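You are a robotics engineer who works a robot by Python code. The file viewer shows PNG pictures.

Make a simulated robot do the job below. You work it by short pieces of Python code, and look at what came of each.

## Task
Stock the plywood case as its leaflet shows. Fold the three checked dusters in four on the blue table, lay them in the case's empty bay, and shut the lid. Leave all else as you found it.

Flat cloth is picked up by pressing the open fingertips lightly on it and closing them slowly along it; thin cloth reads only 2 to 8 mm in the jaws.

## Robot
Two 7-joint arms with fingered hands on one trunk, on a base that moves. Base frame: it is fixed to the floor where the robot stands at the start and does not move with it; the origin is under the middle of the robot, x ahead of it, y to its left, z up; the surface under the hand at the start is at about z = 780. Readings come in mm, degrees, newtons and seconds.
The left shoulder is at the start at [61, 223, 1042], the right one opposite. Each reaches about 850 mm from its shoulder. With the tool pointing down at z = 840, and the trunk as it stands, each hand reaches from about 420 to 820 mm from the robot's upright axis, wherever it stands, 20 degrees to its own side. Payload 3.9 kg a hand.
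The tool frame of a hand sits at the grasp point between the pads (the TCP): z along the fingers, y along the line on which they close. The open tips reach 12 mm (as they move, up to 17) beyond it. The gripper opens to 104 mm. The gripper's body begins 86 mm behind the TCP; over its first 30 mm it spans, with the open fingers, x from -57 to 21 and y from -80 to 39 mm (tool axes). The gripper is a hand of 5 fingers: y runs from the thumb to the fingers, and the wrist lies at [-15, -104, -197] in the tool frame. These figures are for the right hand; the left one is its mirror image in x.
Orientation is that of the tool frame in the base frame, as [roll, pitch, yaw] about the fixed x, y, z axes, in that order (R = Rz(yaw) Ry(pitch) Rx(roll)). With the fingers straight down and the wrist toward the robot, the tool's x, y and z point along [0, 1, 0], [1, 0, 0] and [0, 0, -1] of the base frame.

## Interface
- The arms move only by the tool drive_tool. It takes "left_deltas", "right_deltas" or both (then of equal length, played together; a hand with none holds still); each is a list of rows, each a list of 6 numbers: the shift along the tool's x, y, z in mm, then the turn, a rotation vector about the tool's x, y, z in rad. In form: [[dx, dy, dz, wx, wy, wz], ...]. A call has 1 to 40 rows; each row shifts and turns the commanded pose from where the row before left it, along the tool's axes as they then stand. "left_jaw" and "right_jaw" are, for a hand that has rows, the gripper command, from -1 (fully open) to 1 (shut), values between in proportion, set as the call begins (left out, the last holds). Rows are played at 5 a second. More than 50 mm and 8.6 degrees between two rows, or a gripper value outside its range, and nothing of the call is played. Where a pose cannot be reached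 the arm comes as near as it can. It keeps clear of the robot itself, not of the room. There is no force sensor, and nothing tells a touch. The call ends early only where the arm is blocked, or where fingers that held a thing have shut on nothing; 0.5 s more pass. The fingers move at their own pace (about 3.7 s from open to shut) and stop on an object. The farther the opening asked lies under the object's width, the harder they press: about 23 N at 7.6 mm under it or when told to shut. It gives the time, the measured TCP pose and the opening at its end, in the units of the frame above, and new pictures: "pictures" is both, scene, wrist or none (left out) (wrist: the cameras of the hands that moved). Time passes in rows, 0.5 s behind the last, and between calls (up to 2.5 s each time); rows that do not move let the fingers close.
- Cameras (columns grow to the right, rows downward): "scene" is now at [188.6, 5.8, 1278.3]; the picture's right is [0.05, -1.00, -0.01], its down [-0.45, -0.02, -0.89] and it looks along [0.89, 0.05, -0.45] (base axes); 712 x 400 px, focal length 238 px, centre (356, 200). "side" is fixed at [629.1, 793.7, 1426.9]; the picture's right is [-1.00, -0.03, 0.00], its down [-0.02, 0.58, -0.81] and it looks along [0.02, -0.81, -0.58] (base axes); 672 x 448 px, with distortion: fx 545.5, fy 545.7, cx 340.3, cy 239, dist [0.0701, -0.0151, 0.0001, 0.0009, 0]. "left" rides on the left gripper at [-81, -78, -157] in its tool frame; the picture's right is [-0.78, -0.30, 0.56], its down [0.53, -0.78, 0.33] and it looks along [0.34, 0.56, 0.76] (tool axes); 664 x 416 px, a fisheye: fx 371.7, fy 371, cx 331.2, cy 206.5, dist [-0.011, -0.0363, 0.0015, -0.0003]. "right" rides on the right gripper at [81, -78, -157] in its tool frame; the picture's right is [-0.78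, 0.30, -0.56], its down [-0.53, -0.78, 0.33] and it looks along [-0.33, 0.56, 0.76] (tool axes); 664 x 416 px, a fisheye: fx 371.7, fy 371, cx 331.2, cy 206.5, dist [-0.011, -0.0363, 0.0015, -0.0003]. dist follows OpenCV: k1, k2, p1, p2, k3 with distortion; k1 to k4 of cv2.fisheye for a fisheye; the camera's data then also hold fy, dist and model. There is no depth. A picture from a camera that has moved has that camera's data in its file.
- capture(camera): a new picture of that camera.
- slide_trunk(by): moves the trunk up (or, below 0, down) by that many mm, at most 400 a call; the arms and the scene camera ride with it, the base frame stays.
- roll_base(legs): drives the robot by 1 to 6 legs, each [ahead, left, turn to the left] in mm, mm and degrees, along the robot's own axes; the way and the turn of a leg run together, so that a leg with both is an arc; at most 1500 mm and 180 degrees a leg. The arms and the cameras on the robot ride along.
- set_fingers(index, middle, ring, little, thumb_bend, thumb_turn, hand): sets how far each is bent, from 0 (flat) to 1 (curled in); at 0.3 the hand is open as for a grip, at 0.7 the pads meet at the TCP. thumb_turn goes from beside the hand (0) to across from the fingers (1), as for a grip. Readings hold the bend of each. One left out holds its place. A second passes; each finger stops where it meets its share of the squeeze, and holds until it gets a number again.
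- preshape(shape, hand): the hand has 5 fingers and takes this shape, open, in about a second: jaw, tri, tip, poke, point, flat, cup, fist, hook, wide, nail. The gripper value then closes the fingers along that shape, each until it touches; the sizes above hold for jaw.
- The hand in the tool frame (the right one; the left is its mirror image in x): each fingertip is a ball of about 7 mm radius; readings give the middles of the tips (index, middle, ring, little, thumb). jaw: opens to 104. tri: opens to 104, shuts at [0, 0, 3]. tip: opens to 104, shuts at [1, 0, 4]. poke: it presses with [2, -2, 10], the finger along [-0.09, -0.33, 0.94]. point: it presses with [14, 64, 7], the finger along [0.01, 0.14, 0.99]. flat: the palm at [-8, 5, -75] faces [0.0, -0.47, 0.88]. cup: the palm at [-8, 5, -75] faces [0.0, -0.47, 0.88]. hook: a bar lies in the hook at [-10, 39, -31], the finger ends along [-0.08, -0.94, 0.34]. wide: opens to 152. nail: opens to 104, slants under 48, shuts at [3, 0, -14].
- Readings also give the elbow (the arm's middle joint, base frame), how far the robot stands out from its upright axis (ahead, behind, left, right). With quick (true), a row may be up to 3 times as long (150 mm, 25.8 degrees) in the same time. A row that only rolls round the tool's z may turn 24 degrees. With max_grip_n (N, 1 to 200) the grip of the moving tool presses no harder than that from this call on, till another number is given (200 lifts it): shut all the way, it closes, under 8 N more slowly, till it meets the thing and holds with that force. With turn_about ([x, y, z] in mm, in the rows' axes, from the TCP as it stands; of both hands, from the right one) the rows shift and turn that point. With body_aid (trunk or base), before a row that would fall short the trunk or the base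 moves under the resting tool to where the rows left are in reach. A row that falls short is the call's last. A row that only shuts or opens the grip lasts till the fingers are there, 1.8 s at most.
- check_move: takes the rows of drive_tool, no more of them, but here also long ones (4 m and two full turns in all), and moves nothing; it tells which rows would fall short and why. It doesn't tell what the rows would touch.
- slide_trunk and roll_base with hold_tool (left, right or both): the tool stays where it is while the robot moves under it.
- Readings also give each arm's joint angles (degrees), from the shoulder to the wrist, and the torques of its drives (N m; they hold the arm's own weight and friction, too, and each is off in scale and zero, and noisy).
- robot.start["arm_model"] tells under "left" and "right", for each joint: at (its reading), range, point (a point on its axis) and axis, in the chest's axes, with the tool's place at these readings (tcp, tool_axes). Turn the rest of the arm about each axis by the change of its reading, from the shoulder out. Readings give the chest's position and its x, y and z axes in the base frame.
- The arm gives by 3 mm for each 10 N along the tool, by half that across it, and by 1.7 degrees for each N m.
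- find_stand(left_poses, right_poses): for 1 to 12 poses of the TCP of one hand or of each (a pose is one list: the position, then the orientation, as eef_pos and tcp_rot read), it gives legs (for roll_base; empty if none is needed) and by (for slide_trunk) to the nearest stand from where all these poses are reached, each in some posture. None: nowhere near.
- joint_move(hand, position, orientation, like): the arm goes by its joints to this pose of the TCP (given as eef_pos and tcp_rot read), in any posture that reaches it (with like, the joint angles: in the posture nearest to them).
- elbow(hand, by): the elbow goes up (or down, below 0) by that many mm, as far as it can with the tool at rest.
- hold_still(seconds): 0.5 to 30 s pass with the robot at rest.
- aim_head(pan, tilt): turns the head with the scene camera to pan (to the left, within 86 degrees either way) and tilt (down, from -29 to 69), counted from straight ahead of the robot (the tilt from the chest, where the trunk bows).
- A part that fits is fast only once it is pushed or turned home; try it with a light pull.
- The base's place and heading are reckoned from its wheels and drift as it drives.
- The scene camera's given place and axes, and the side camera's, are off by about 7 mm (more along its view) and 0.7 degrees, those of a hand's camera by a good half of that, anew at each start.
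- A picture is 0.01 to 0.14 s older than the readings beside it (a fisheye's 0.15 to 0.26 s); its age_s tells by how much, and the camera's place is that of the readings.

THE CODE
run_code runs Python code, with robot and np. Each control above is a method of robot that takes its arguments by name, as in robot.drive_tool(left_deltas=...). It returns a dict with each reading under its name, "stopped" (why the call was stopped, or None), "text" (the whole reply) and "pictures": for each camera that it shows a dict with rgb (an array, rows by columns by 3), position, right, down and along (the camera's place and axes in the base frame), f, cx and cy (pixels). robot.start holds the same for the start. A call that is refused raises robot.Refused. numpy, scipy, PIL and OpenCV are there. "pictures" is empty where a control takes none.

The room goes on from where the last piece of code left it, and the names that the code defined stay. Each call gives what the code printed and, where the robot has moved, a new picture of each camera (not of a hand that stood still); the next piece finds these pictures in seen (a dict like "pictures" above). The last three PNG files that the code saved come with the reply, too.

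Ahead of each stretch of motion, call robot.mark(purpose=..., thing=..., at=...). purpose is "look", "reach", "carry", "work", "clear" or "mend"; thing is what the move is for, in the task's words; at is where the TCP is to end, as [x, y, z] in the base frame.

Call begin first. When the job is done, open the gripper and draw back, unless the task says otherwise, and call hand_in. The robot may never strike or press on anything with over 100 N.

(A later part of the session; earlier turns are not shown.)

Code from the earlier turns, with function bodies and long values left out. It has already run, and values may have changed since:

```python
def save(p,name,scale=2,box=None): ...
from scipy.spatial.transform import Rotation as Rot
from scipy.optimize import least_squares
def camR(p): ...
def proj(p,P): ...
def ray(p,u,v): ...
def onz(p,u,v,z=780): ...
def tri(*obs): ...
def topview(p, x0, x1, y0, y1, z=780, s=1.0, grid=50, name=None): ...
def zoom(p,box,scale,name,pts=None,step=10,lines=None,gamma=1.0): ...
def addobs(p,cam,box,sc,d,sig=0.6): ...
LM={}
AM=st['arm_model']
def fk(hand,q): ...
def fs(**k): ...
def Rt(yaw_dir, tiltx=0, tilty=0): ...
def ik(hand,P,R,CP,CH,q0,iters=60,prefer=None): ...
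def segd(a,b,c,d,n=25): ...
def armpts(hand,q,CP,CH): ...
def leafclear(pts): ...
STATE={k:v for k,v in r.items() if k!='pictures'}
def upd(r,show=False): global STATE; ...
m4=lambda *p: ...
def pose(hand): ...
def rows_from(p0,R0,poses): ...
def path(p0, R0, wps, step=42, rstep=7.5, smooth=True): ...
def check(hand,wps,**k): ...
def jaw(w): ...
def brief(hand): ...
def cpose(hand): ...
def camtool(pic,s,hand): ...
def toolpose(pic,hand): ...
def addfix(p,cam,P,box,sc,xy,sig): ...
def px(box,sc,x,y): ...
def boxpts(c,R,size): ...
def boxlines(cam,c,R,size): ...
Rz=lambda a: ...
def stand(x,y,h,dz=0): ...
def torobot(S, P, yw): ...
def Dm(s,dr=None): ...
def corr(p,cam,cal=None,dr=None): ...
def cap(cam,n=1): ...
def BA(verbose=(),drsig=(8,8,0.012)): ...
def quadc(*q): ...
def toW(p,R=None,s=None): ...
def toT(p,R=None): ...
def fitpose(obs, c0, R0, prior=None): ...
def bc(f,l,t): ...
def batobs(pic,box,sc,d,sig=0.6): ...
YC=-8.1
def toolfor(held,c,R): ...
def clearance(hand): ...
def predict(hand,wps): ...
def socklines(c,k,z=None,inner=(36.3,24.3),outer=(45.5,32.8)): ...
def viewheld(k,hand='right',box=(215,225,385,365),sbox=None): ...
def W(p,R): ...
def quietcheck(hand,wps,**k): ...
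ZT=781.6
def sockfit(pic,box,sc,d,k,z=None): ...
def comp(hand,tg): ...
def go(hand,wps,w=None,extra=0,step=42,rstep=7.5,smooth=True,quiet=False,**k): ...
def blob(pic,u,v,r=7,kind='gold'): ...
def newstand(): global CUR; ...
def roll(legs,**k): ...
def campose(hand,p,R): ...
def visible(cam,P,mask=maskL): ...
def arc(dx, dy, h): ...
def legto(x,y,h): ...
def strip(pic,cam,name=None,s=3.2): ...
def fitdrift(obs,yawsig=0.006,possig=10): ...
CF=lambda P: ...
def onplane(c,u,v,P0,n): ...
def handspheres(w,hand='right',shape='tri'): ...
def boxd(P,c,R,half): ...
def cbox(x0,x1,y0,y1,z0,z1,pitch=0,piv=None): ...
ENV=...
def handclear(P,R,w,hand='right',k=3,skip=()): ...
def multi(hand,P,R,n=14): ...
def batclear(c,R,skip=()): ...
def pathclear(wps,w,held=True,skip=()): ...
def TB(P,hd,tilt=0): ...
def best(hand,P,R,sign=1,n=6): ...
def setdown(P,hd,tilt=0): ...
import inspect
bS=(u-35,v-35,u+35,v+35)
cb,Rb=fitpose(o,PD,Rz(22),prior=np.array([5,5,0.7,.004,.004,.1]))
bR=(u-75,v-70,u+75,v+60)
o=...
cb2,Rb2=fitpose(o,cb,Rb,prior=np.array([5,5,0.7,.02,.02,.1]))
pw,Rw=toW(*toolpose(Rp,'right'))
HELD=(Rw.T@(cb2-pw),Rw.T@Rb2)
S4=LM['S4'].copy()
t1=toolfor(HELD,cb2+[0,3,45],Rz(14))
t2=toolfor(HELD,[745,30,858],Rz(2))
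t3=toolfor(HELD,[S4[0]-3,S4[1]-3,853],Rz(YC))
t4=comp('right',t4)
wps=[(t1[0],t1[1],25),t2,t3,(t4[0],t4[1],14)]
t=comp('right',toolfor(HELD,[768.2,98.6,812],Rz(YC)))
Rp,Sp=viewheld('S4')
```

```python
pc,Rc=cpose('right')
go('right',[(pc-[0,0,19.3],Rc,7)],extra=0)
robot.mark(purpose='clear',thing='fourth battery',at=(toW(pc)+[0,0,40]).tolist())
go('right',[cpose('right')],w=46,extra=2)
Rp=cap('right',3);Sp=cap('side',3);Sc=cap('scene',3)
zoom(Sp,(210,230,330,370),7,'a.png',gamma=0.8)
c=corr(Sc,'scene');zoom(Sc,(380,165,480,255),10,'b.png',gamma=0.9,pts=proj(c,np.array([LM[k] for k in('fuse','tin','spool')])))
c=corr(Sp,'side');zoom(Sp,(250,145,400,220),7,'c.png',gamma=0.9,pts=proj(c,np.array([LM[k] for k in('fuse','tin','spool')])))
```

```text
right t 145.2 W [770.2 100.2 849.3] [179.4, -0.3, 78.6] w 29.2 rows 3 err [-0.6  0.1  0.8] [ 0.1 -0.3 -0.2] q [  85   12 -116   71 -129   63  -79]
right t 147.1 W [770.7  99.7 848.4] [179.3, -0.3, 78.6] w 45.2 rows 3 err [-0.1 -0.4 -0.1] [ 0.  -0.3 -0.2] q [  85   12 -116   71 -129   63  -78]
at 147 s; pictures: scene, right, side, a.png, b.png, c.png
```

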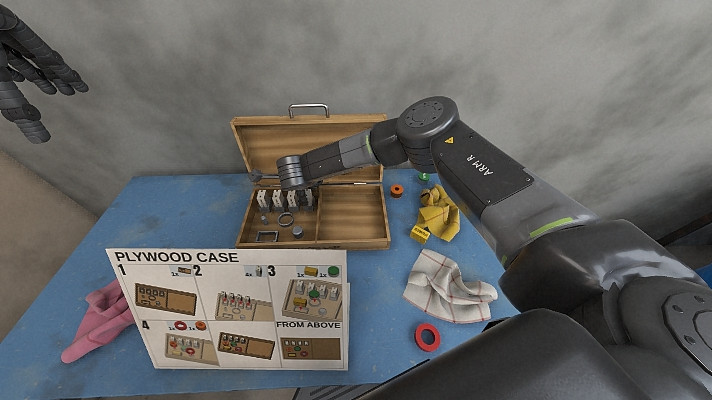

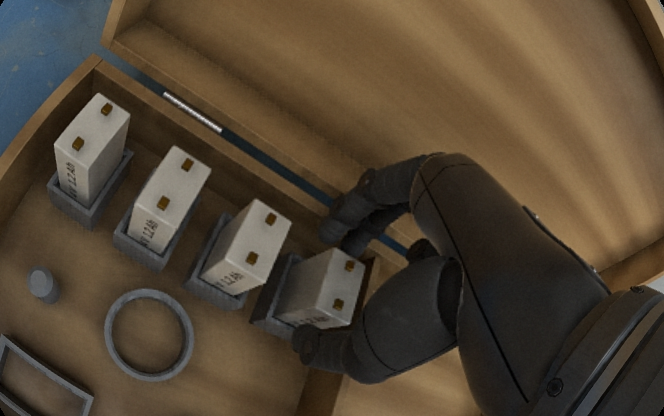

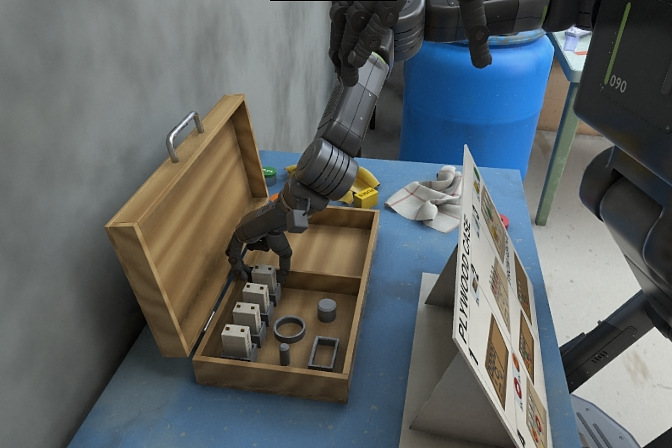

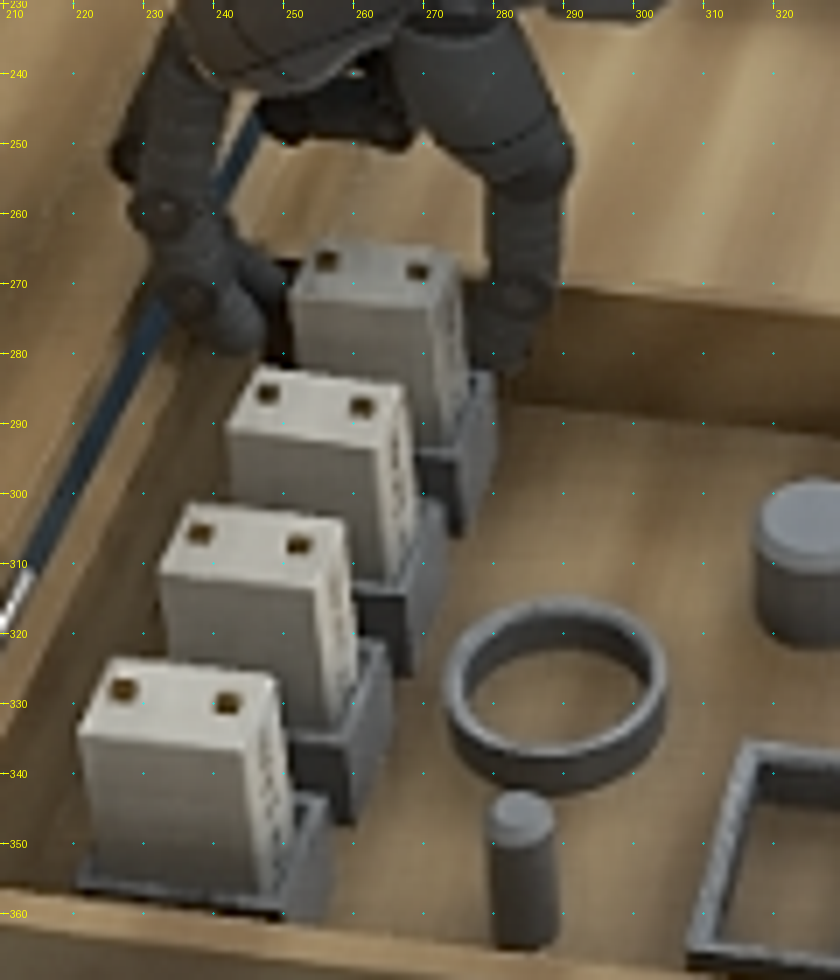

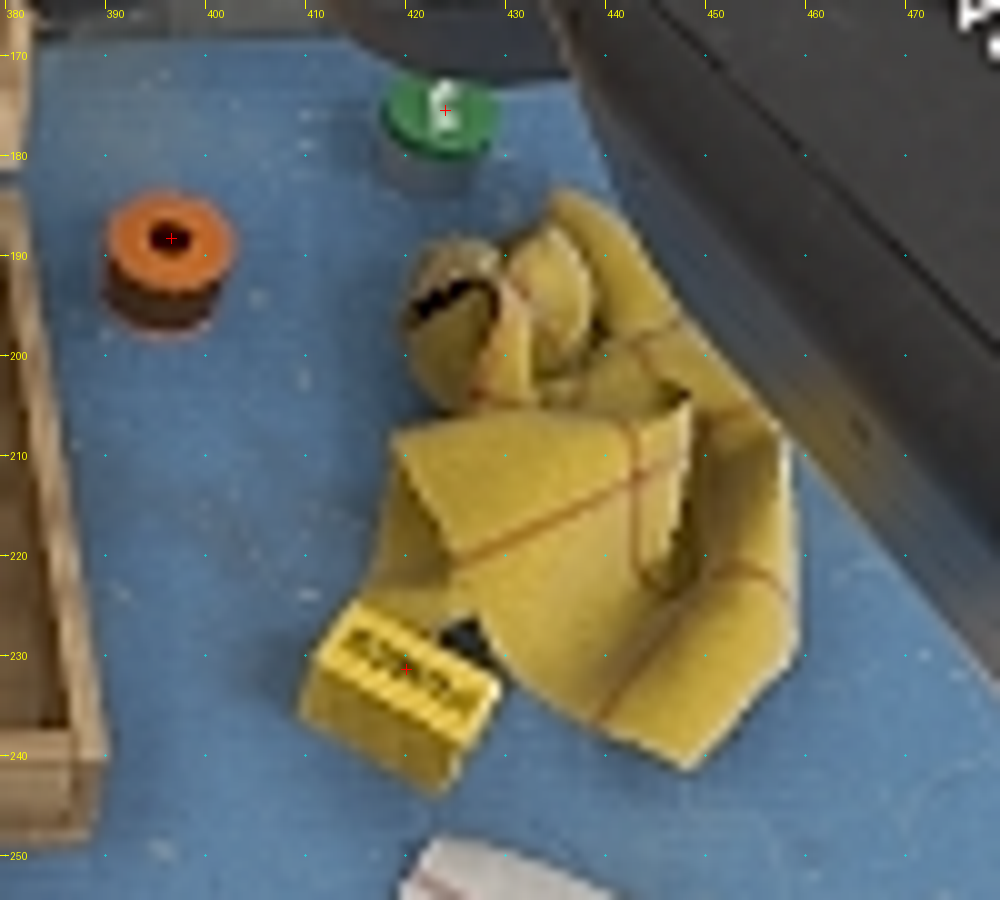

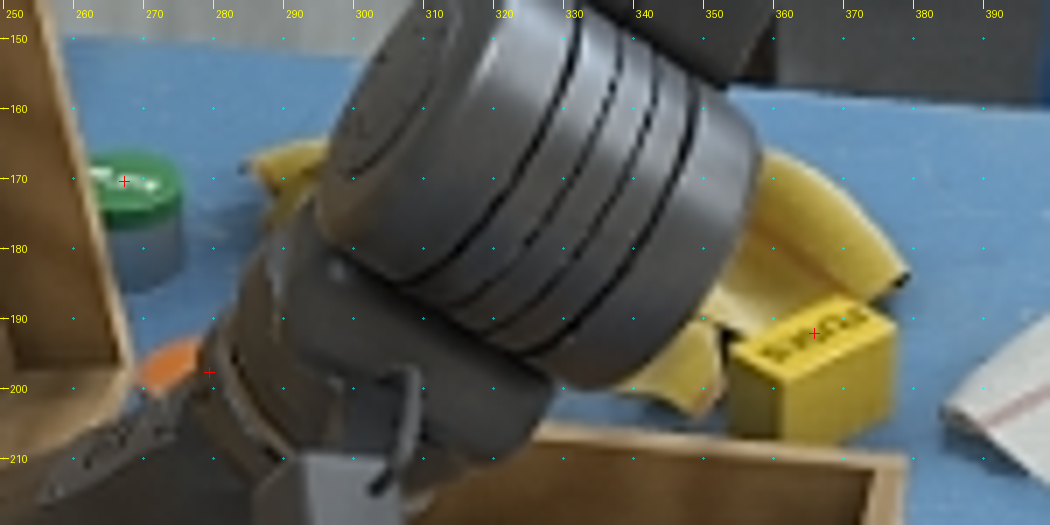

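```python
cs=corr(Sc,'scene');cd=corr(Sp,'side');b1=(380,165);b2=(250,145)
obs=[(cs,(1,1,1),px(b1,10,357,600)),(cs,(1,-1,1),px(b1,10,502,686)),(cs,(-1,-1,1),px(b1,10,472,735)),(cs,(-1,1,1),px(b1,10,316,655)),(cs,(-1,1,0),px(b1,10,299,718)),(cs,(-1,-1,0),px(b1,10,441,796)),
(cd,(1,1,1),px(b2,7,730,345)),(cd,(-1,1,1),px(b2,7,785,378)),(cd,(-1,-1,1),px(b2,7,895,322)),(cd,(1,-1,1),px(b2,7,845,293)),(cd,(-1,-1,0),px(b2,7,895,412))]
def fitbox(obs,x0,zb=ZT):
    def res(x): return np.concatenate([proj(c,np.array([x[0],x[1],zb])+Rz(x[2])@(np.array(q)*[x[3]/2,x[4]/2,x[5]]))[0]-uv for c,q,uv in obs])
    s=least_squares(res,x0);print(s.x.round(1),s.fun.round(1));return s.x
FB=fitbox(obs,[595,-223,-35,24,48,33])
zoom(Sc,(100,240,355,375),4.5,'a.png',step=0)
```

```text
[ 595.3 -224.2  -46.2   23.7   48.8   33. ] [-0.2  0.3  0.1 -0.2 -0.5  0.6  0.2  0.1 -0.  -0.4  0.2  0.1  0.1  0.1
 -0.1 -0.3  0.3 -0.1 -0.2 -0.1 -0.3 -0.1]
at 147 s; pictures: a.png
```

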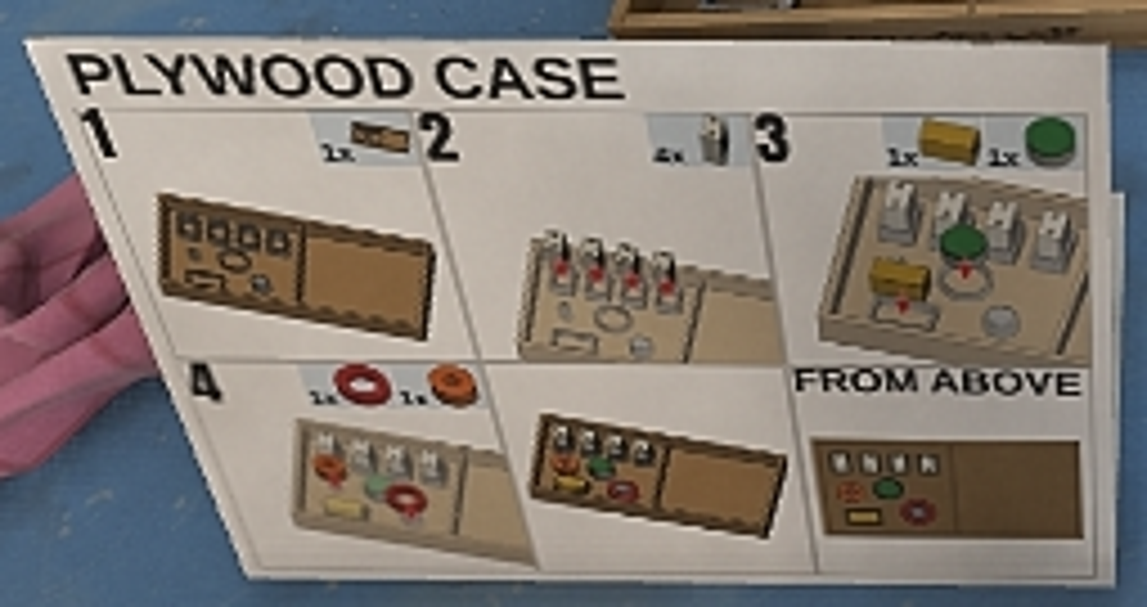

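```python
ENV['b4']=(np.array([LM['S4'][0]-0.5,LM['S4'][1],827.]),Rz(YC),np.array([17.,11,34]))
ENV['pin']=(np.array([721,236.8,810.5]),Rz(YC),np.array([5.5,5.5,17.5]))
ENV['peg']=(np.array([663.4,137.2,806.5]),Rz(YC),np.array([13.,13,14]))
ENV['fuse']=(np.array([FB[0],FB[1],ZT+16.5]),Rz(FB[2]),np.array([11.9,24.4,16.5]))
fh=LM['fh']
for yaw,w in((YC,34),(YC+90,60)):
  for tx in(0,-12,12):
    R=Rt(yaw,tx);P=np.array([fh[0],fh[1],826-11])-R@[0,-1,3.5]
    print(round(yaw),tx,handclear(P,R,w),best('right',P,R),best('right',P+[0,0,50],R))
for yaw,w in((FB[2],44),(FB[2]+90,68)):
  for tx in(0,-12,12):
    R=Rt(yaw,tx);P=np.array([FB[0],FB[1],ZT+33-11])-R@[0,-1,3.5]
    print(round(yaw),tx,handclear(P,R,w,skip=('fuse',)),best('right',P,R),best('right',P+[0,0,70],R))
print(AM['right']['range'])
```

```text
-8 0 [('front', -7.4), ('pin', 4.1), ('floor', 14.0)] (17, [75, -6, -109, 64, -136, 76, -73]) (18, [81, -5, -107, 70, -131, 80, -73])
-8 -12 [('front', -13.5), ('leaf', 1.5), ('pin', 9.8)] (13, [71, -8, -109, 67, -151, 83, -66]) (17, [77, -6, -108, 74, -146, 88, -67])
-8 12 [('front', -3.4), ('pin', -2.7), ('floor', 8.8)] (18, [66, -5, -88, 58, -138, 79, -91]) (20, [71, -3, -86, 64, -135, 85, -91])
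82 0 [('left', 0.9), ('floor', 14.0), ('front', 17.5)] None None
82 -12 [('floor', 7.5), ('left', 8.7), ('peg', 16.3)] None None
82 12 [('left', -7.2), ('floor', 6.1), ('front', 17.2)] None None
-46 0 [('yellow', -13.6), ('table', 14.0), ('front', 62.4)] (15, [77, 61, -120, 119, -149, 84, -42]) (16, [88, 66, -120, 128, -141, 89, -48])
-46 -12 [('yellow', -8.8), ('table', 9.2), ('front', 55.1)] (9, [78, 52, -128, 120, -155, 96, -31]) (12, [80, 60, -118, 129, -152, 103, -41])
-46 12 [('yellow', -18.4), ('table', 7.8), ('right', 68.4)] (25, [83, 65, -122, 116, -136, 71, -52]) (21, [95, 70, -122, 123, -128, 78, -58])
44 0 [('yellow', 3.1), ('table', 14.0), ('right', 36.1)] (8, [68, 82, -110, 111, -123, 16, -164]) None
44 -12 [('yellow', 3.0), ('table', 6.7), ('right', 44.7)] (14, [10, 84, -54, 110, -137, 3, -158]) (23, [-8, 95, -33, 118, -136, 3, -149])
44 12 [('yellow', 2.7), ('table', 5.3), ('right', 31.0)] (3, [69, 77, -104, 109, -114, 34, -169]) (2, [116, 78, -145, 116, -104, 36, -170])
[[-66.0, 170.0], [-23.0, 147.0], [-147.0, 147.0], [2.0, 144.0], [-164.0, 164.0], [-115.0, 115.0], [-172.0, 172.0]]
at 147 s; pictures: none, as the robot has not moved
```

```python
pw,Rw=toW(*pose('right'));S=handspheres(45.2);C=pw+S[:,:3]@Rw.T
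uv=proj(cd,C);d=(C-cd['position'])@cd['along'];rad=S[:,3]*545/d
L=[[(u+r*np.cos(a),v+r*np.sin(a)) for a in np.linspace(0,2*np.pi,20)] for (u,v),r in zip(uv,rad)]
zoom(Sp,(215,185,325,300),9,'a.png',gamma=0.65,lines=[L[i] for i in range(len(L)) if i%5 in(0,4)])
print({k:v for k,v in STATE.items() if k.startswith('right_')})
for yaw in(82,60,45,30):
    R=Rt(yaw);print(yaw,multi('right',np.array([664,227,818.]),R),multi('right',np.array([721,174.5,818.]),R),multi('right',np.array([721,237,818.]),R))
```

```text
{'right_eef_pos': [777.0, 61.8, 848.4], 'right_tcp_rot': [179.3, -0.3, 78.6], 'right_grip_width': 45.2, 'right_shape': 'tri', 'right_bend': [0.52, 0.52, 0.95, 0.96, 0.53, 1.0], 'right_fingertips': [[7.9, 29.9, 4.4], [-8.2, 29.8, 3.4], [-25.6, -6.0, -55.8], [-36.0, -8.1, -62.1], [0.3, -30.7, 3.3]], 'right_joint angles': [85.2, 11.7, -116.0, 71.1, -128.8, 63.2, -78.5], 'right_joint torques': [17.16, -0.12, 6.13, -1.91, -0.55, 0.12, 0.09], 'right_elbow': [556.0, -180.0, 1184.0]}
82 [(32, [74, 9, -102, 62, 95, -34, -22]), (31, [57, 8, -70, 62, 69, -52, -25]), (30, [55, 7, -67, 62, 66, -54, -26])] [(35, [74, 12, -100, 53, 110, -38, -42]), (35, [63, 12, -75, 53, 86, -49, -39]), (30, [53, 7, -50, 53, 65, -61, -43])] [(23, [71, 0, -95, 37, 108, -42, -45]), (21, [63, -2, -69, 37, 82, -50, -44]), (20, [59, -3, -56, 37, 70, -55, -45])]
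60 [(34, [67, 11, -93, 72, 55, -41, 24]), (34, [66, 11, -91, 72, 55, -42, 23]), (30, [48, 7, -60, 72, 40, -57, 5])] [(39, [72, 16, -97, 65, 72, -35, 9]), (38, [62, 15, -79, 65, 62, -44, 3]), (36, [54, 13, -64, 65, 54, -51, -3])] [(27, [70, 4, -93, 53, 72, -37, 6]), (27, [65, 4, -83, 53, 65, -42, 3]), (24, [56, 1, -61, 53, 50, -51, -5])]
45 [(33, [62, 10, -86, 75, 38, -52, 44]), (32, [71, 9, -100, 75, 44, -46, 53]), (26, [43, 3, -55, 75, 23, -64, 21])] [(39, [69, 16, -94, 70, 51, -42, 37]), (39, [67, 16, -89, 70, 49, -44, 35]), (33, [48, 10, -57, 70, 34, -57, 16])] [(27, [70, 4, -95, 57, 54, -41, 36]), (27, [66, 4, -87, 57, 49, -44, 32]), (23, [83, 0, -122, 57, -110, 28, -132])]
30 [(30, [59, 7, -82, 75, 27, -63, 59]), (29, [74, 6, -105, 75, 39, -54, 75]), (25, [83, 2, -120, 75, -134, 46, -94])] [(37, [62, 14, -84, 72, 35, -55, 53]), (36, [74, 13, -102, 72, 43, -48, 65]), (29, [44, 6, -51, 72, 18, -65, 31])] [(25, [72, 2, -101, 59, 46, -48, 61]), (25, [63, 2, -83, 59, 35, -54, 51]), (22, [81, -1, -118, 59, -124, 40, -110])]
at 147 s; pictures: a.png
```

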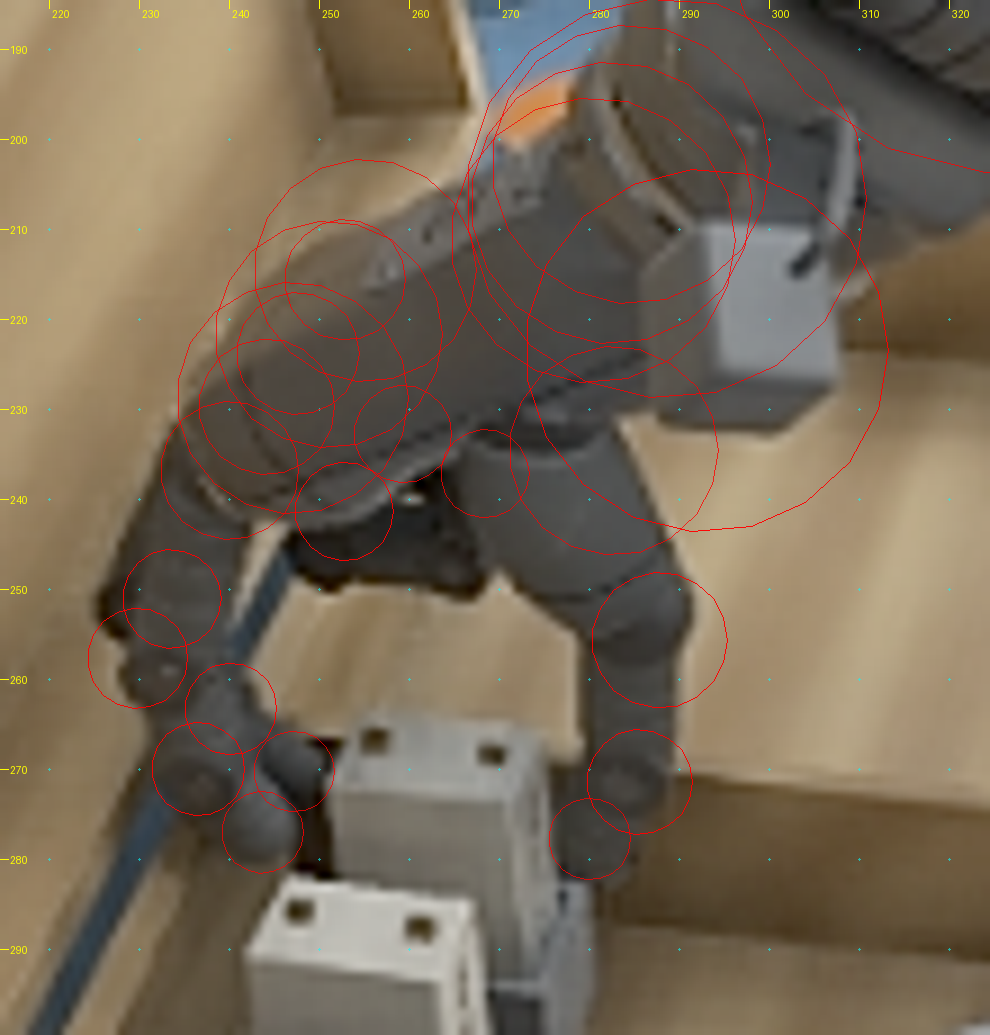

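```python
src=inspect.getsource(handspheres).replace("((0,-h-7,3),7.5,(0,-h-17,-12),9.5),((0,-h-17,-12),9.5,(0,-h-22,-45),12),((0,-h-22,-45),12,(0,-38,-85),18)","((0,-h-8,3),7.5,(0,-h-15,-12),8.5),((0,-h-15,-12),8.5,(0,-h-18,-45),10.5),((0,-h-18,-45),10.5,(0,-38,-85),18)")
exec(src)
for tx in(0,5,8,12):
  for w in(21,30):
    R=Rt(YC,tx);P=np.array([fh[0],fh[1],826-9])-R@[0,0,3.5]
    print(tx,w,handclear(P,R,w))
pw,Rw=toW(*cpose('right'))
Rg=Rt(FB[2],6);Pg=np.array([FB[0],FB[1],ZT+33-9])-Rg@[0,0,3.5]
wps=[W(pw+[-2,0,45],Rw)+(25,),W(np.array([725,20,915.]),Rt(-14)),W(np.array([625,-170,900.]),Rt(-40,6)),W(Pg+[0,0,60],Rg)]
print(pathclear(wps,45,held=False,skip=('b4',)),quietcheck('right',wps));predict('right',wps)
```

```text
0 21 [('front', 1.0), ('pin', 11.7), ('floor', 16.0)]
0 30 [('front', -3.4), ('pin', 7.6), ('floor', 16.0)]
5 21 [('front', 2.5), ('pin', 9.3), ('floor', 14.5)]
5 30 [('front', -1.9), ('pin', 5.1), ('floor', 14.1)]
8 21 [('front', 3.5), ('pin', 7.4), ('floor', 13.6)]
8 30 [('front', -0.9), ('pin', 3.6), ('floor', 12.9)]
12 21 [('front', 4.9), ('pin', 5.0), ('floor', 12.4)]
12 30 [('front', 0.8), ('pin', 0.9), ('floor', 11.4)]
((22.2, 'yellow'), None) every row is in reach
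[(True, 184), (True, 188), (True, 183), (True, 174), (True, 166), (True, 159), (True, 158), (True, 164), (True, 176), (True, 189), (True, 205)] [  94.   66. -126.  125. -135.   81.  -50.] [ 442. -428. 1220.]
at 147 s; pictures: scene, side
```

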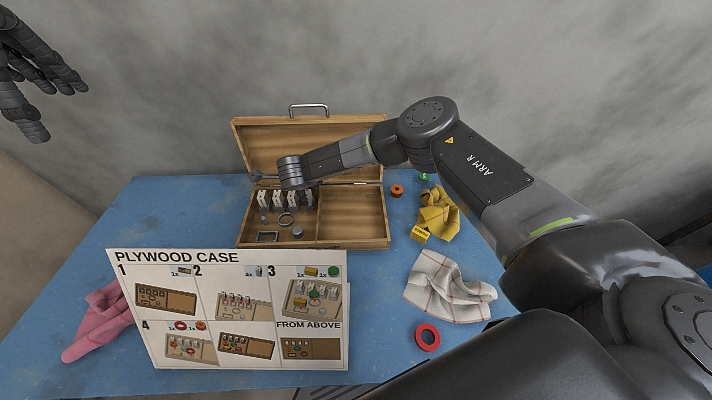

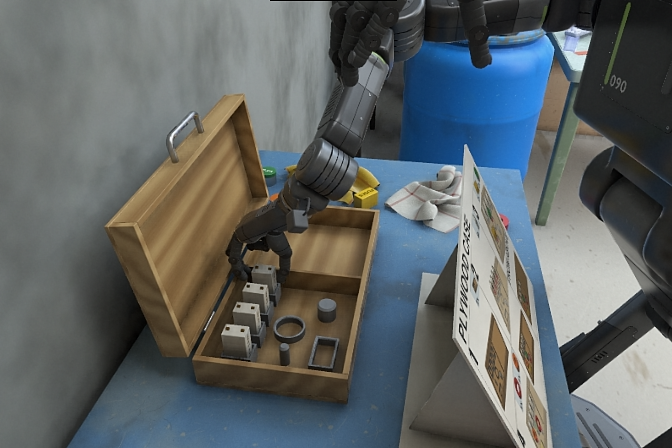

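```python
Rg=Rt(FB[2],7);Pg=np.array([FB[0],FB[1],ZT+33-9])-Rg@[0,0,3.5]
wps=[W(pw+[-2,0,45],Rw)+(25,),W(np.array([725,20,915.]),Rt(-14)),W(np.array([625,-170,900.]),Rt(-40,6)),W(Pg+[0,0,50],Rg)]
robot.mark(purpose='reach',thing='fuse box',at=Pg.tolist())
go('right',wps,w=42,extra=2)
Rp=cap('right',3);c=corr(Rp,'right')
uv=proj(c,boxpts(np.array([FB[0],FB[1],ZT+16.5]),Rz(FB[2]),FB[3:]));u,v=uv.mean(0).astype(int);bR=(u-70,v-70,u+70,v+60);print(bR)
zoom(Rp,bR,7,'a.png',gamma=0.85,pts=uv)
```

```text
right t 150.8 W [ 595.8 -225.   859.7] [-173.0, 0.1, 41.6] w 41.6 rows 13 err [ 0.3 -0.5  0.6] [-0.  -0.1 -0.2] q [  91   67 -123  124 -136   81  -51]
(np.int64(209), np.int64(220), np.int64(349), np.int64(350))
at 151 s; pictures: scene, right, side, a.png
```

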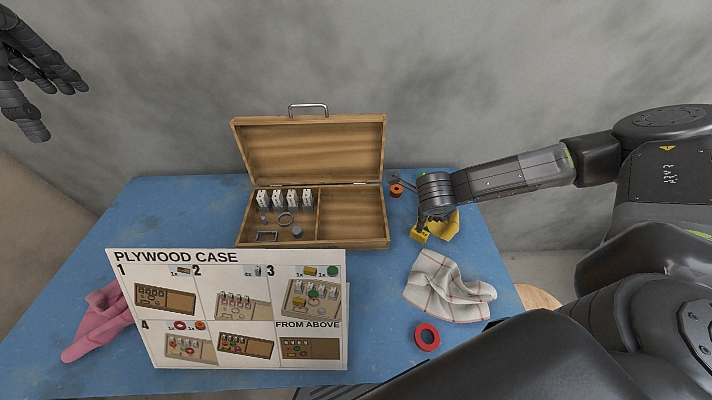

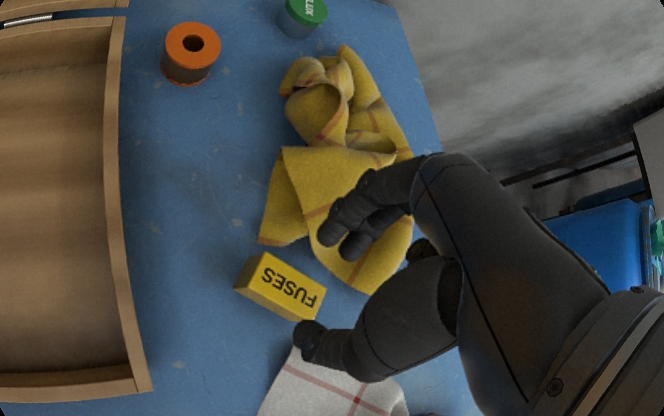

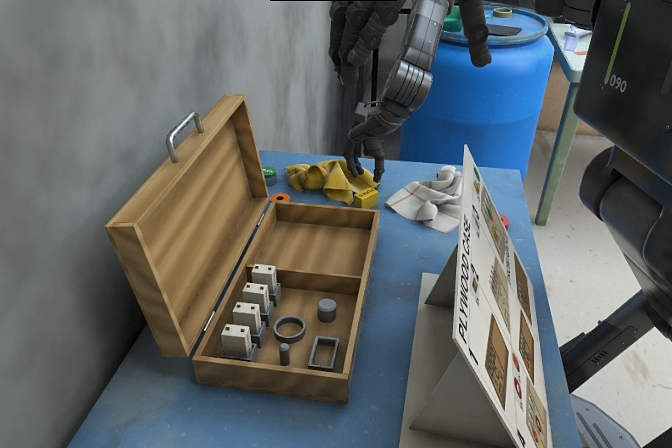

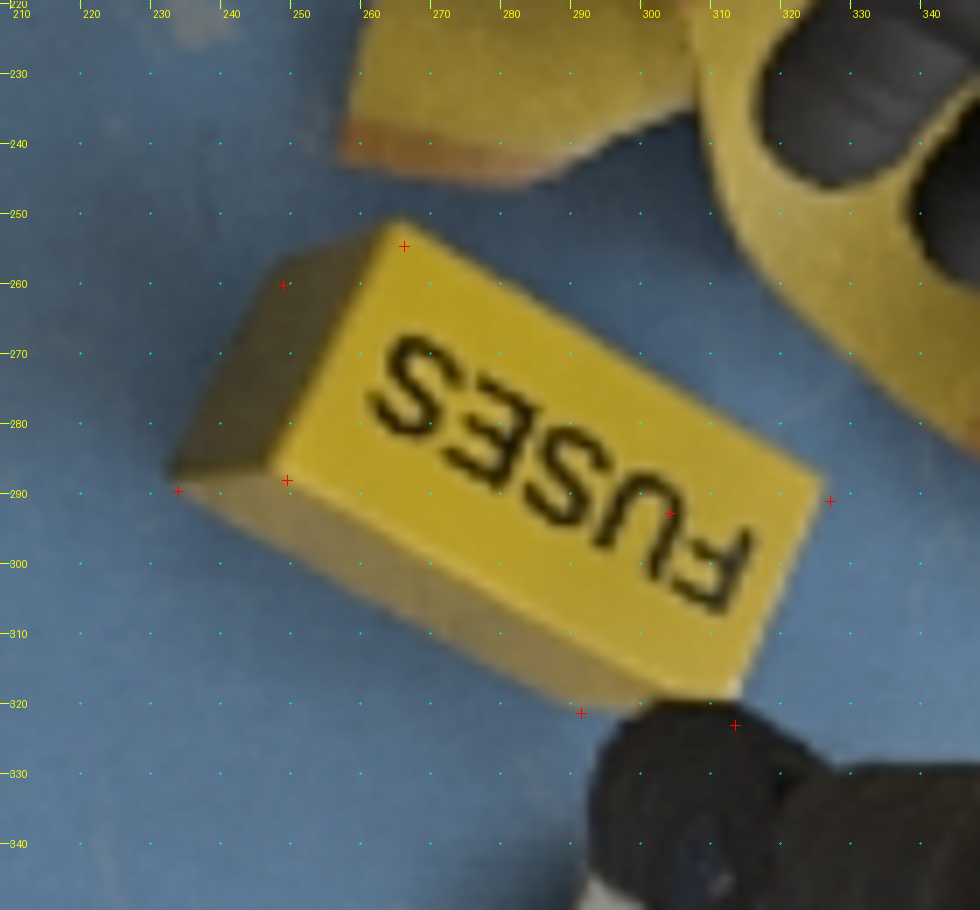

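```python
obs=[(c,(1,1,1),px(bR,7,396,214)),(c,(1,-1,1),px(bR,7,829,479)),(c,(-1,1,1),px(bR,7,267,467)),(c,(1,1,0),px(bR,7,279,258)),(c,(-1,1,0),px(bR,7,163,476)),(c,(-1,-1,0),px(bR,7,570,706))]
FB2=fitbox(obs,FB)
FW,FL_,FH=24.3,49.2,33.
def fq(q): return np.array(q)*[FW/2,FL_/2,FH]
cb,Rb=fitpose([(cc,fq(q),np.array(uv),0.6) for cc,q,uv in obs],np.array([FB[0],FB[1],ZT]),Rz(FB[2]),prior=np.array([5,5,0.7,.004,.004,.1]));yb=Rot.from_matrix(Rb).as_euler('xyz',degrees=True)[2];print(cb,yb)
Rg=Rt(yb,7);Pg=cb+[0,0,FH-9]-Rg@[0,-0.5,3.5]
tg=comp('right',W(Pg,Rg))
go('right',[(tg[0],tg[1],17)])
go('right',[tg],w=0,extra=3,max_grip_n=12)
Rp=cap('right',3);c=corr(Rp,'right')
uv=proj(c,boxpts(cb+[0,0,FH/2],Rb,[FW,FL_,FH]));u,v=uv.mean(0).astype(int);bR=(u-70,v-70,u+70,v+60);print(bR)
zoom(Rp,bR,7,'a.png',gamma=0.85,pts=uv)
```

```text
[ 597.2 -223.9  -46.7   25.6   49.5   32.7] [ 0.1  0.1 -0.3 -0.   0.2 -0.3 -0.2 -0.2 -0.1  0.3  0.2  0.2]
fit rms 0.9 sd [0.2 0.3 0.6] [0.2 0.2 0.4]
[ 597.30530815 -223.5856585   782.21482237] -46.55500060450058
right t 151.9 W [ 598.1 -224.2  809.7] [-173.0, 0.1, 41.1] w 41.6 rows 3 err [ 0.4 -0.4  0.7] [-0.  -0.2 -0.2] q [  84   62 -124  118 -140   76  -46]
right t 154.1 W [ 597.7 -224.3  810. ] [-173.0, 0.1, 41.0] w 22.4 rows 4 err [ 0.  -0.5  1. ] [-0.  -0.2 -0.1] q [  84   62 -124  118 -140   76  -46]
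(np.int64(245), np.int64(216), np.int64(385), np.int64(346))
at 154 s; pictures: scene, right, side, a.png
```

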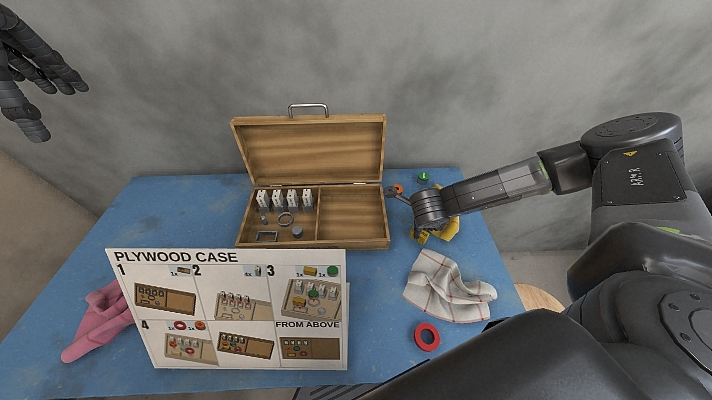

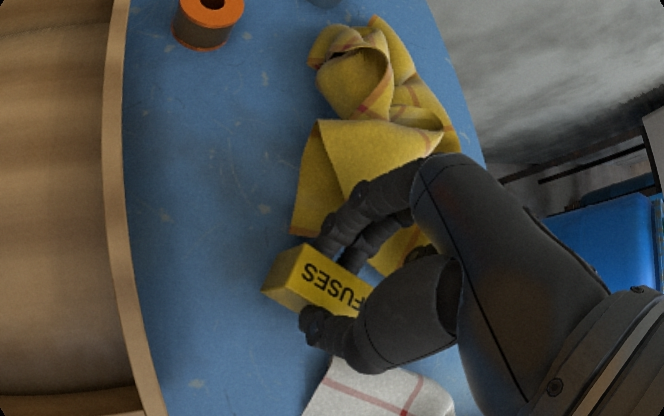

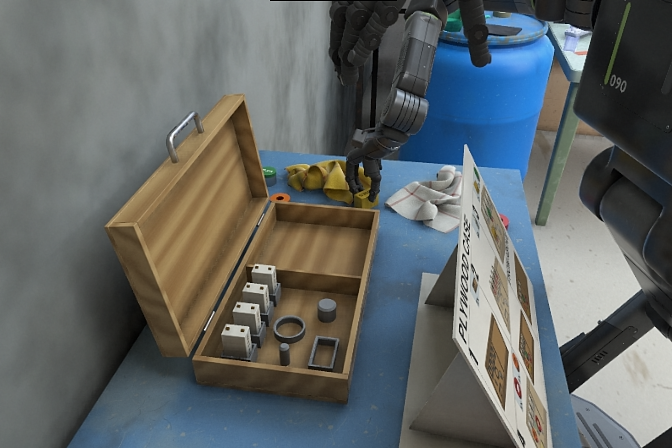

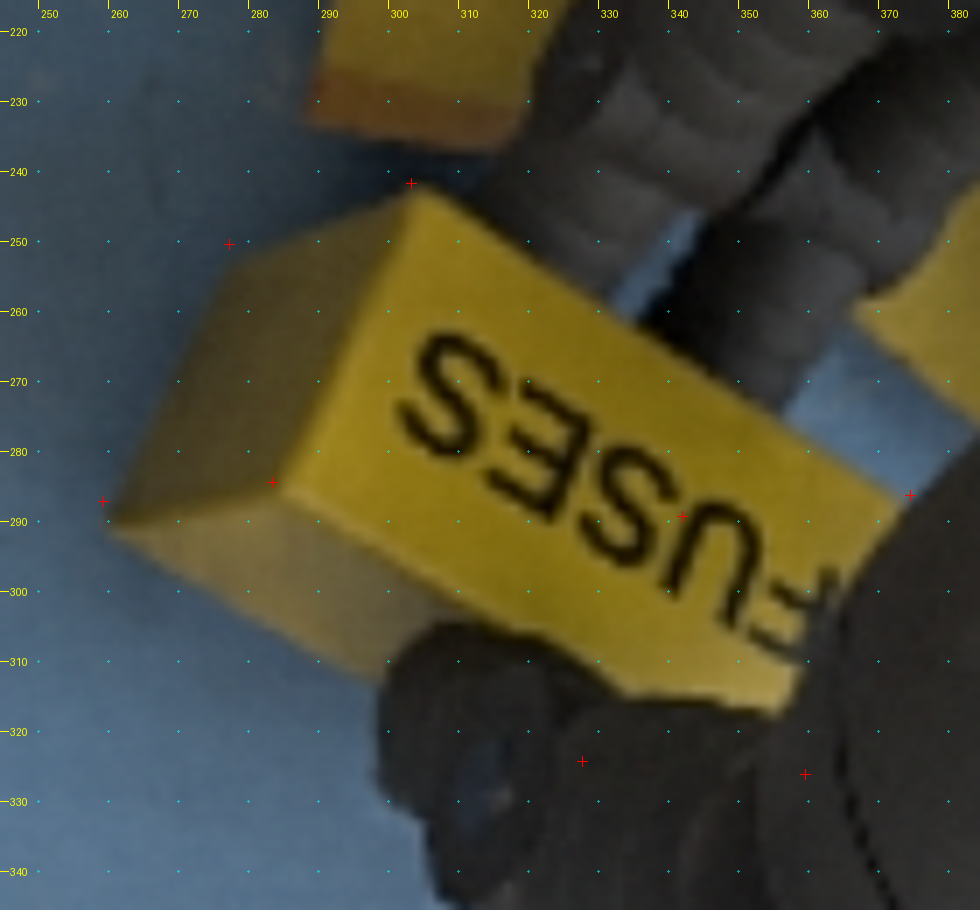

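```python
FW,FL_,FH=25.3,49.4,32.8
ob=[((1,1,1),(415,182)),((-1,1,1),(279,488)),((1,1,0),(231,260)),((-1,1,0),(103,526)),((1,-1,1),(913,508))]
cb2,Rb2=fitpose([(c,fq(q),np.array(px(bR,7,*xy)),0.5) for q,xy in ob],cb,Rb,prior=np.array([5,5,0.7,.04,.01,.1]));print(cb2.round(1),Rot.from_matrix(Rb.T@Rb2).as_euler('xyz',degrees=True).round(1))
pw,Rw=toW(*toolpose(Rp,'right'));HELD=(Rw.T@(cb2-pw),Rw.T@Rb2);print(HELD[0])
t1=toolfor(HELD,cb2+[0,0,45],Rb2);t2=toolfor(HELD,[625,-150,865],Rz(-36));t3=toolfor(HELD,[665,60,870],Rz(-15));t4=toolfor(HELD,[fh[0]+3,fh[1]-15,850],Rz(YC));t5=toolfor(HELD,[fh[0],fh[1],816],Rz(YC))
wps=[t1+(25,),t2,t3,t4,t5+(16,)]
print(pathclear(wps,23,held=False,skip=('fuse','yellow')),quietcheck('right',wps));predict('right',wps)
print([handclear(*toW(*t),23,skip=('fuse',)) for t in(t3,t4,t5)])
```

```text
fit rms 1.07 sd [0.2 0.4 0.6] [0.4 0.4 0.3]
[ 595.6 -223.2  782.2] [-0.4  1.7 -1. ]
[-1.04488831  0.74897579 28.01305181]
((11.0, 'front'), None) every row is in reach
[(True, 206), (True, 200), (True, 185), (True, 167), (True, 150), (True, 135), (True, 127), (True, 127), (True, 127), (True, 124), (True, 118), (True, 110), (True, 103), (True, 96), (True, 90), (True, 86)] [  81.   -6. -111.   65. -124.   73.  -76.] [ 534.  -55. 1162.]
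[[('div', 52.9), ('b4', 65.0), ('front', 66.2)], [('front', 38.9), ('pin', 45.7), ('leaf', 49.9)], [('front', 11.0), ('pin', 19.9), ('leaf', 36.8)]]
at 154 s; pictures: scene, side
```

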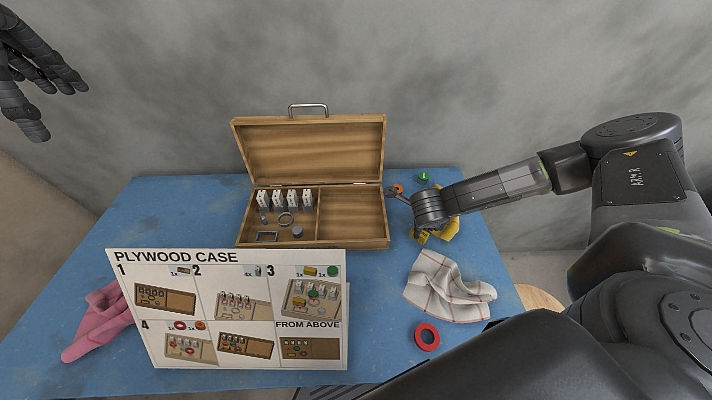

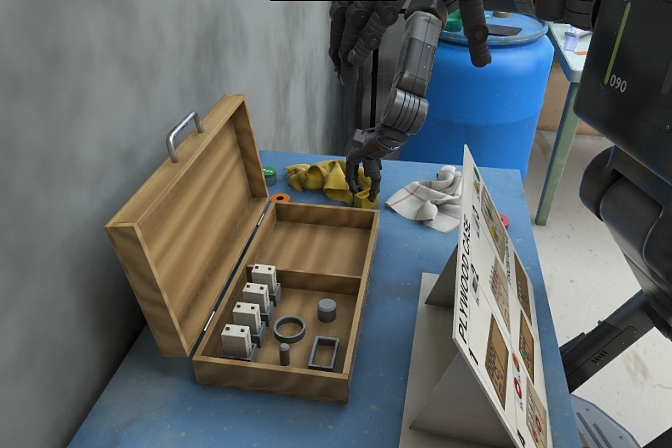

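```python
robot.mark(purpose='carry',thing='fuse box',at=toW(toolfor(HELD,[fh[0],fh[1],793],Rz(YC))[0]).tolist())
go('right',wps,extra=2)
def rectl(c,C,size,yaw=YC):
    V=np.array([[1,1,0],[1,-1,0],[-1,-1,0],[-1,1,0],[1,1,0]])*[size[0]/2,size[1]/2,0]@Rz(yaw).T+C
    return [proj(c,np.linspace(V[i],V[i+1],5)) for i in range(4)]
def viewfuse():
    global Rp,Sp,c,cd,bR,bS,cb,Rb
    Rp=cap('right',3);Sp=cap('side',3);c=corr(Rp,'right');cd=corr(Sp,'side')
    pw,Rw=toW(*toolpose(Rp,'right'));cb=pw+Rw@HELD[0];Rb=Rw@HELD[1];print('bottom at',cb.round(1),Rot.from_matrix(Rb).as_euler('xyz',degrees=True).round(1))
    B=boxpts(cb+Rb@[0,0,FH/2],Rb,[FW,FL_,FH]);bR=(225,220,385,350)
    zoom(Rp,bR,7,'a.png',gamma=0.75,pts=list(proj(c,B))+[l[0] for l in rectl(c,fh,(28,52))+rectl(c,fh,(36,60))])
    bS=(285,300,365,385);zoom(Sp,bS,12,'b.png',gamma=0.75,pts=list(proj(cd,B))+[l[0] for l in rectl(cd,fh,(28,52))+rectl(cd,fh,(36,60))])
viewfuse()
```

```text
right t 158.5 W [666.1 227.1 844.3] [-174.6, -0.3, 80.4] w 22.4 rows 18 err [-0.1 -0.9  0.3] [0.2 0.1 0.1] q [  78   -4 -104   66 -130   76  -78]
bottom at [664.1 226.5 816.4] [-0.   0.2 -8.2]
at 158 s; pictures: scene, right, side, a.png, b.png
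```

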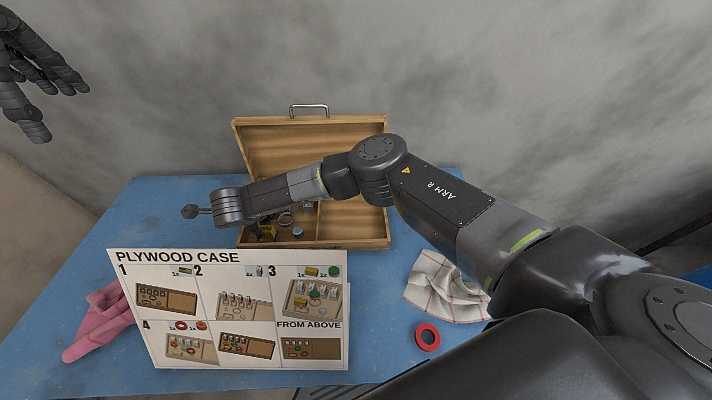

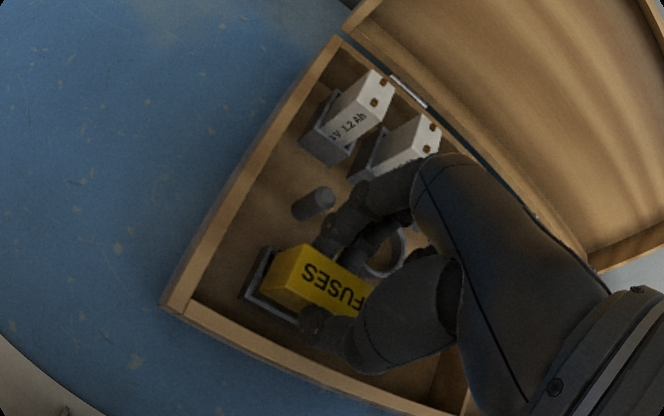

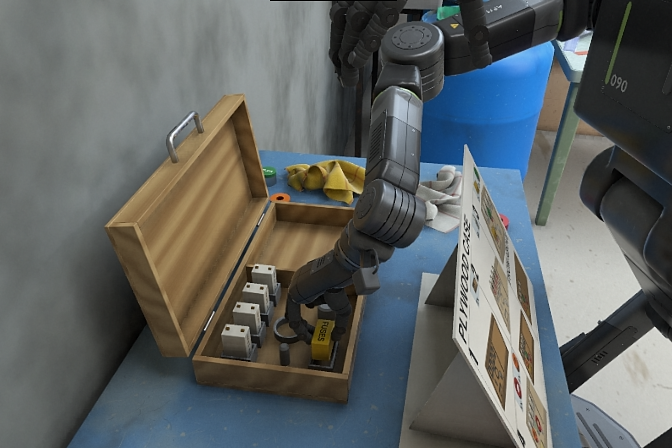

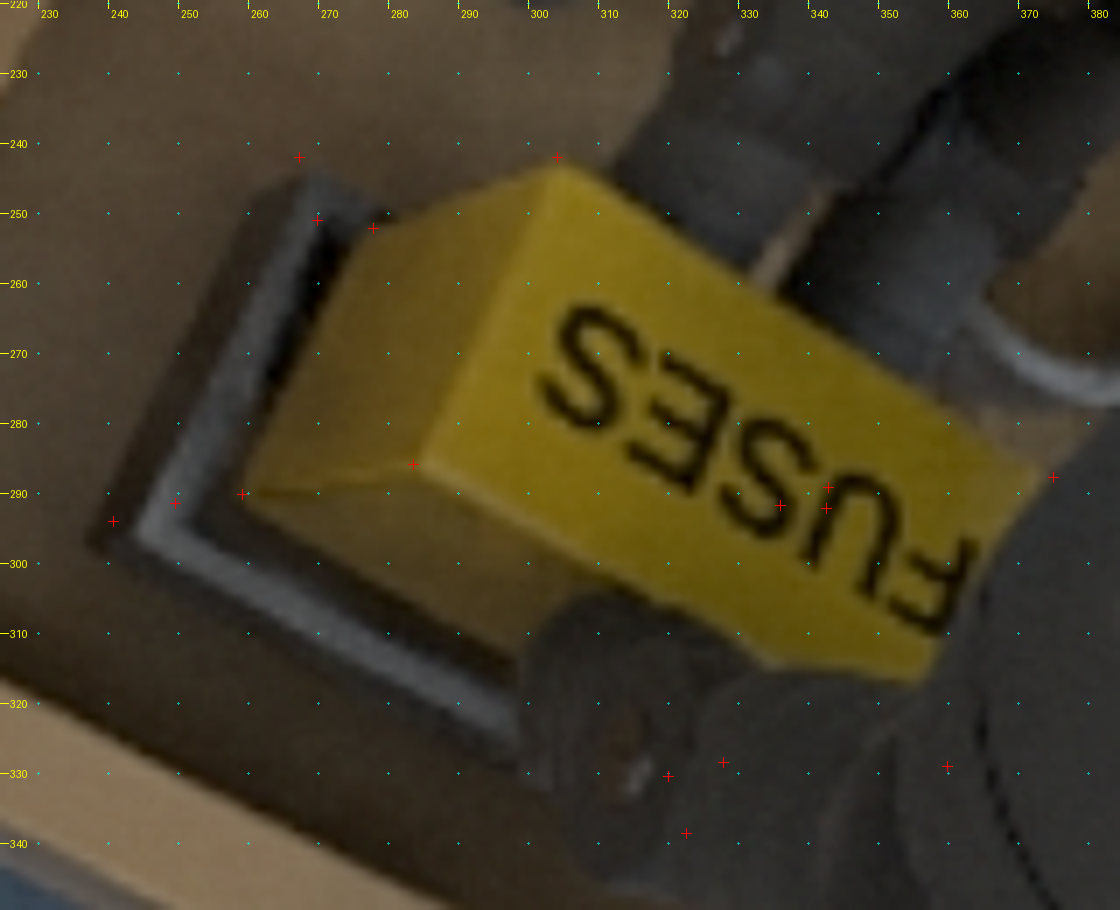

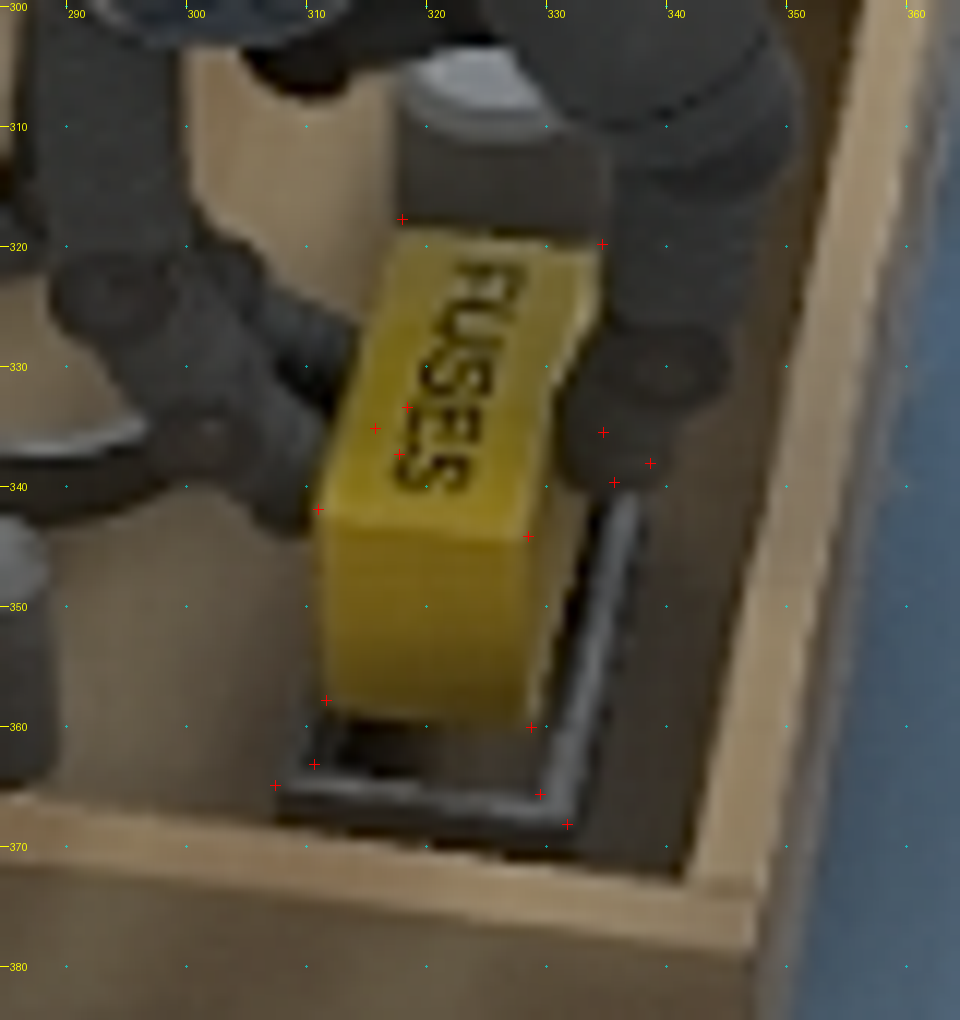

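```python
def T2(a,b):
    r=tri([(c,)+tuple(px(bR,7,*a)),(cd,)+tuple(px(bS,12,*b))]) if False else None
def tri2(obs):
    A=np.zeros((3,3));b=np.zeros(3)
    for cam,(u,v) in obs:
        d=ray(cam,u,v);d=np.array(d).ravel();d=d/np.linalg.norm(d);M=np.eye(3)-np.outer(d,d);wt=1/np.linalg.norm(cam['position']-[700,100,820])**2
        A+=M*wt;b+=wt*M@cam['position']
    P=np.linalg.solve(A,b);return P,[np.round(proj(cam,P)[0]-uv,1) for cam,uv in obs]
for n,a,b in[('ofl',(312,170),(277,790)),('onl',(133,535),(570,820)),('ifl',(326,216),(312,772)),('inl',(183,522),(545,793)),('bfl',(358,230),(322,712)),('bnl',(238,496),(535,732)),('tfl',(562,157),(314,517)),('tnl',(416,464),(527,541))]:
    P,e=tri2([(c,px(bR,7,*a)),(cd,px(bS,12,*b))]);print(n,(Rz(-YC)@(P-fh)).round(1),e)
for a in[(183,522),(512,700)]: print((Rz(-YC)@(onz(c,*px(bR,7,*a),fh[2])-fh)).round(1))
for a in[(238,496),(515,664)]: print((Rz(-YC)@(onz(c,*px(bR,7,*a),816.4)-fh)).round(1))
```

```text
ofl [18.8 27.6 -3.4] [array([-0.1,  0.1]), array([-0.3, -0.2])]
onl [-17.7  27.4  -2.1] [array([-0.,  0.]), array([-0.1, -0. ])]
ifl [15.4 24.9 -2.1] [array([-0.1,  0.1]), array([-0.5, -0.4])]
inl [-14.6  24.1  -1.9] [array([ 0. , -0.1]), array([0.3, 0.1])]
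bfl [12.7 24.5  7.3] [array([ 0.1, -0.1]), array([0.4, 0.2])]
bnl [-12.8  24.1   8.9] [array([-0.,  0.]), array([-0.1, -0.1])]
tfl [14.  22.9 39.9] [array([-0.1,  0. ]), array([-0.2, -0.2])]
tnl [-12.   23.3  40.7] [array([-0.,  0.]), array([-0.1, -0. ])]
[-15.   24.7   0. ]
[-14.6  -8.9   0. ]
[-12.9  24.2   9.3]
[-13.7  -3.7   9.3]
at 158 s; pictures: none, as the robot has not moved
```

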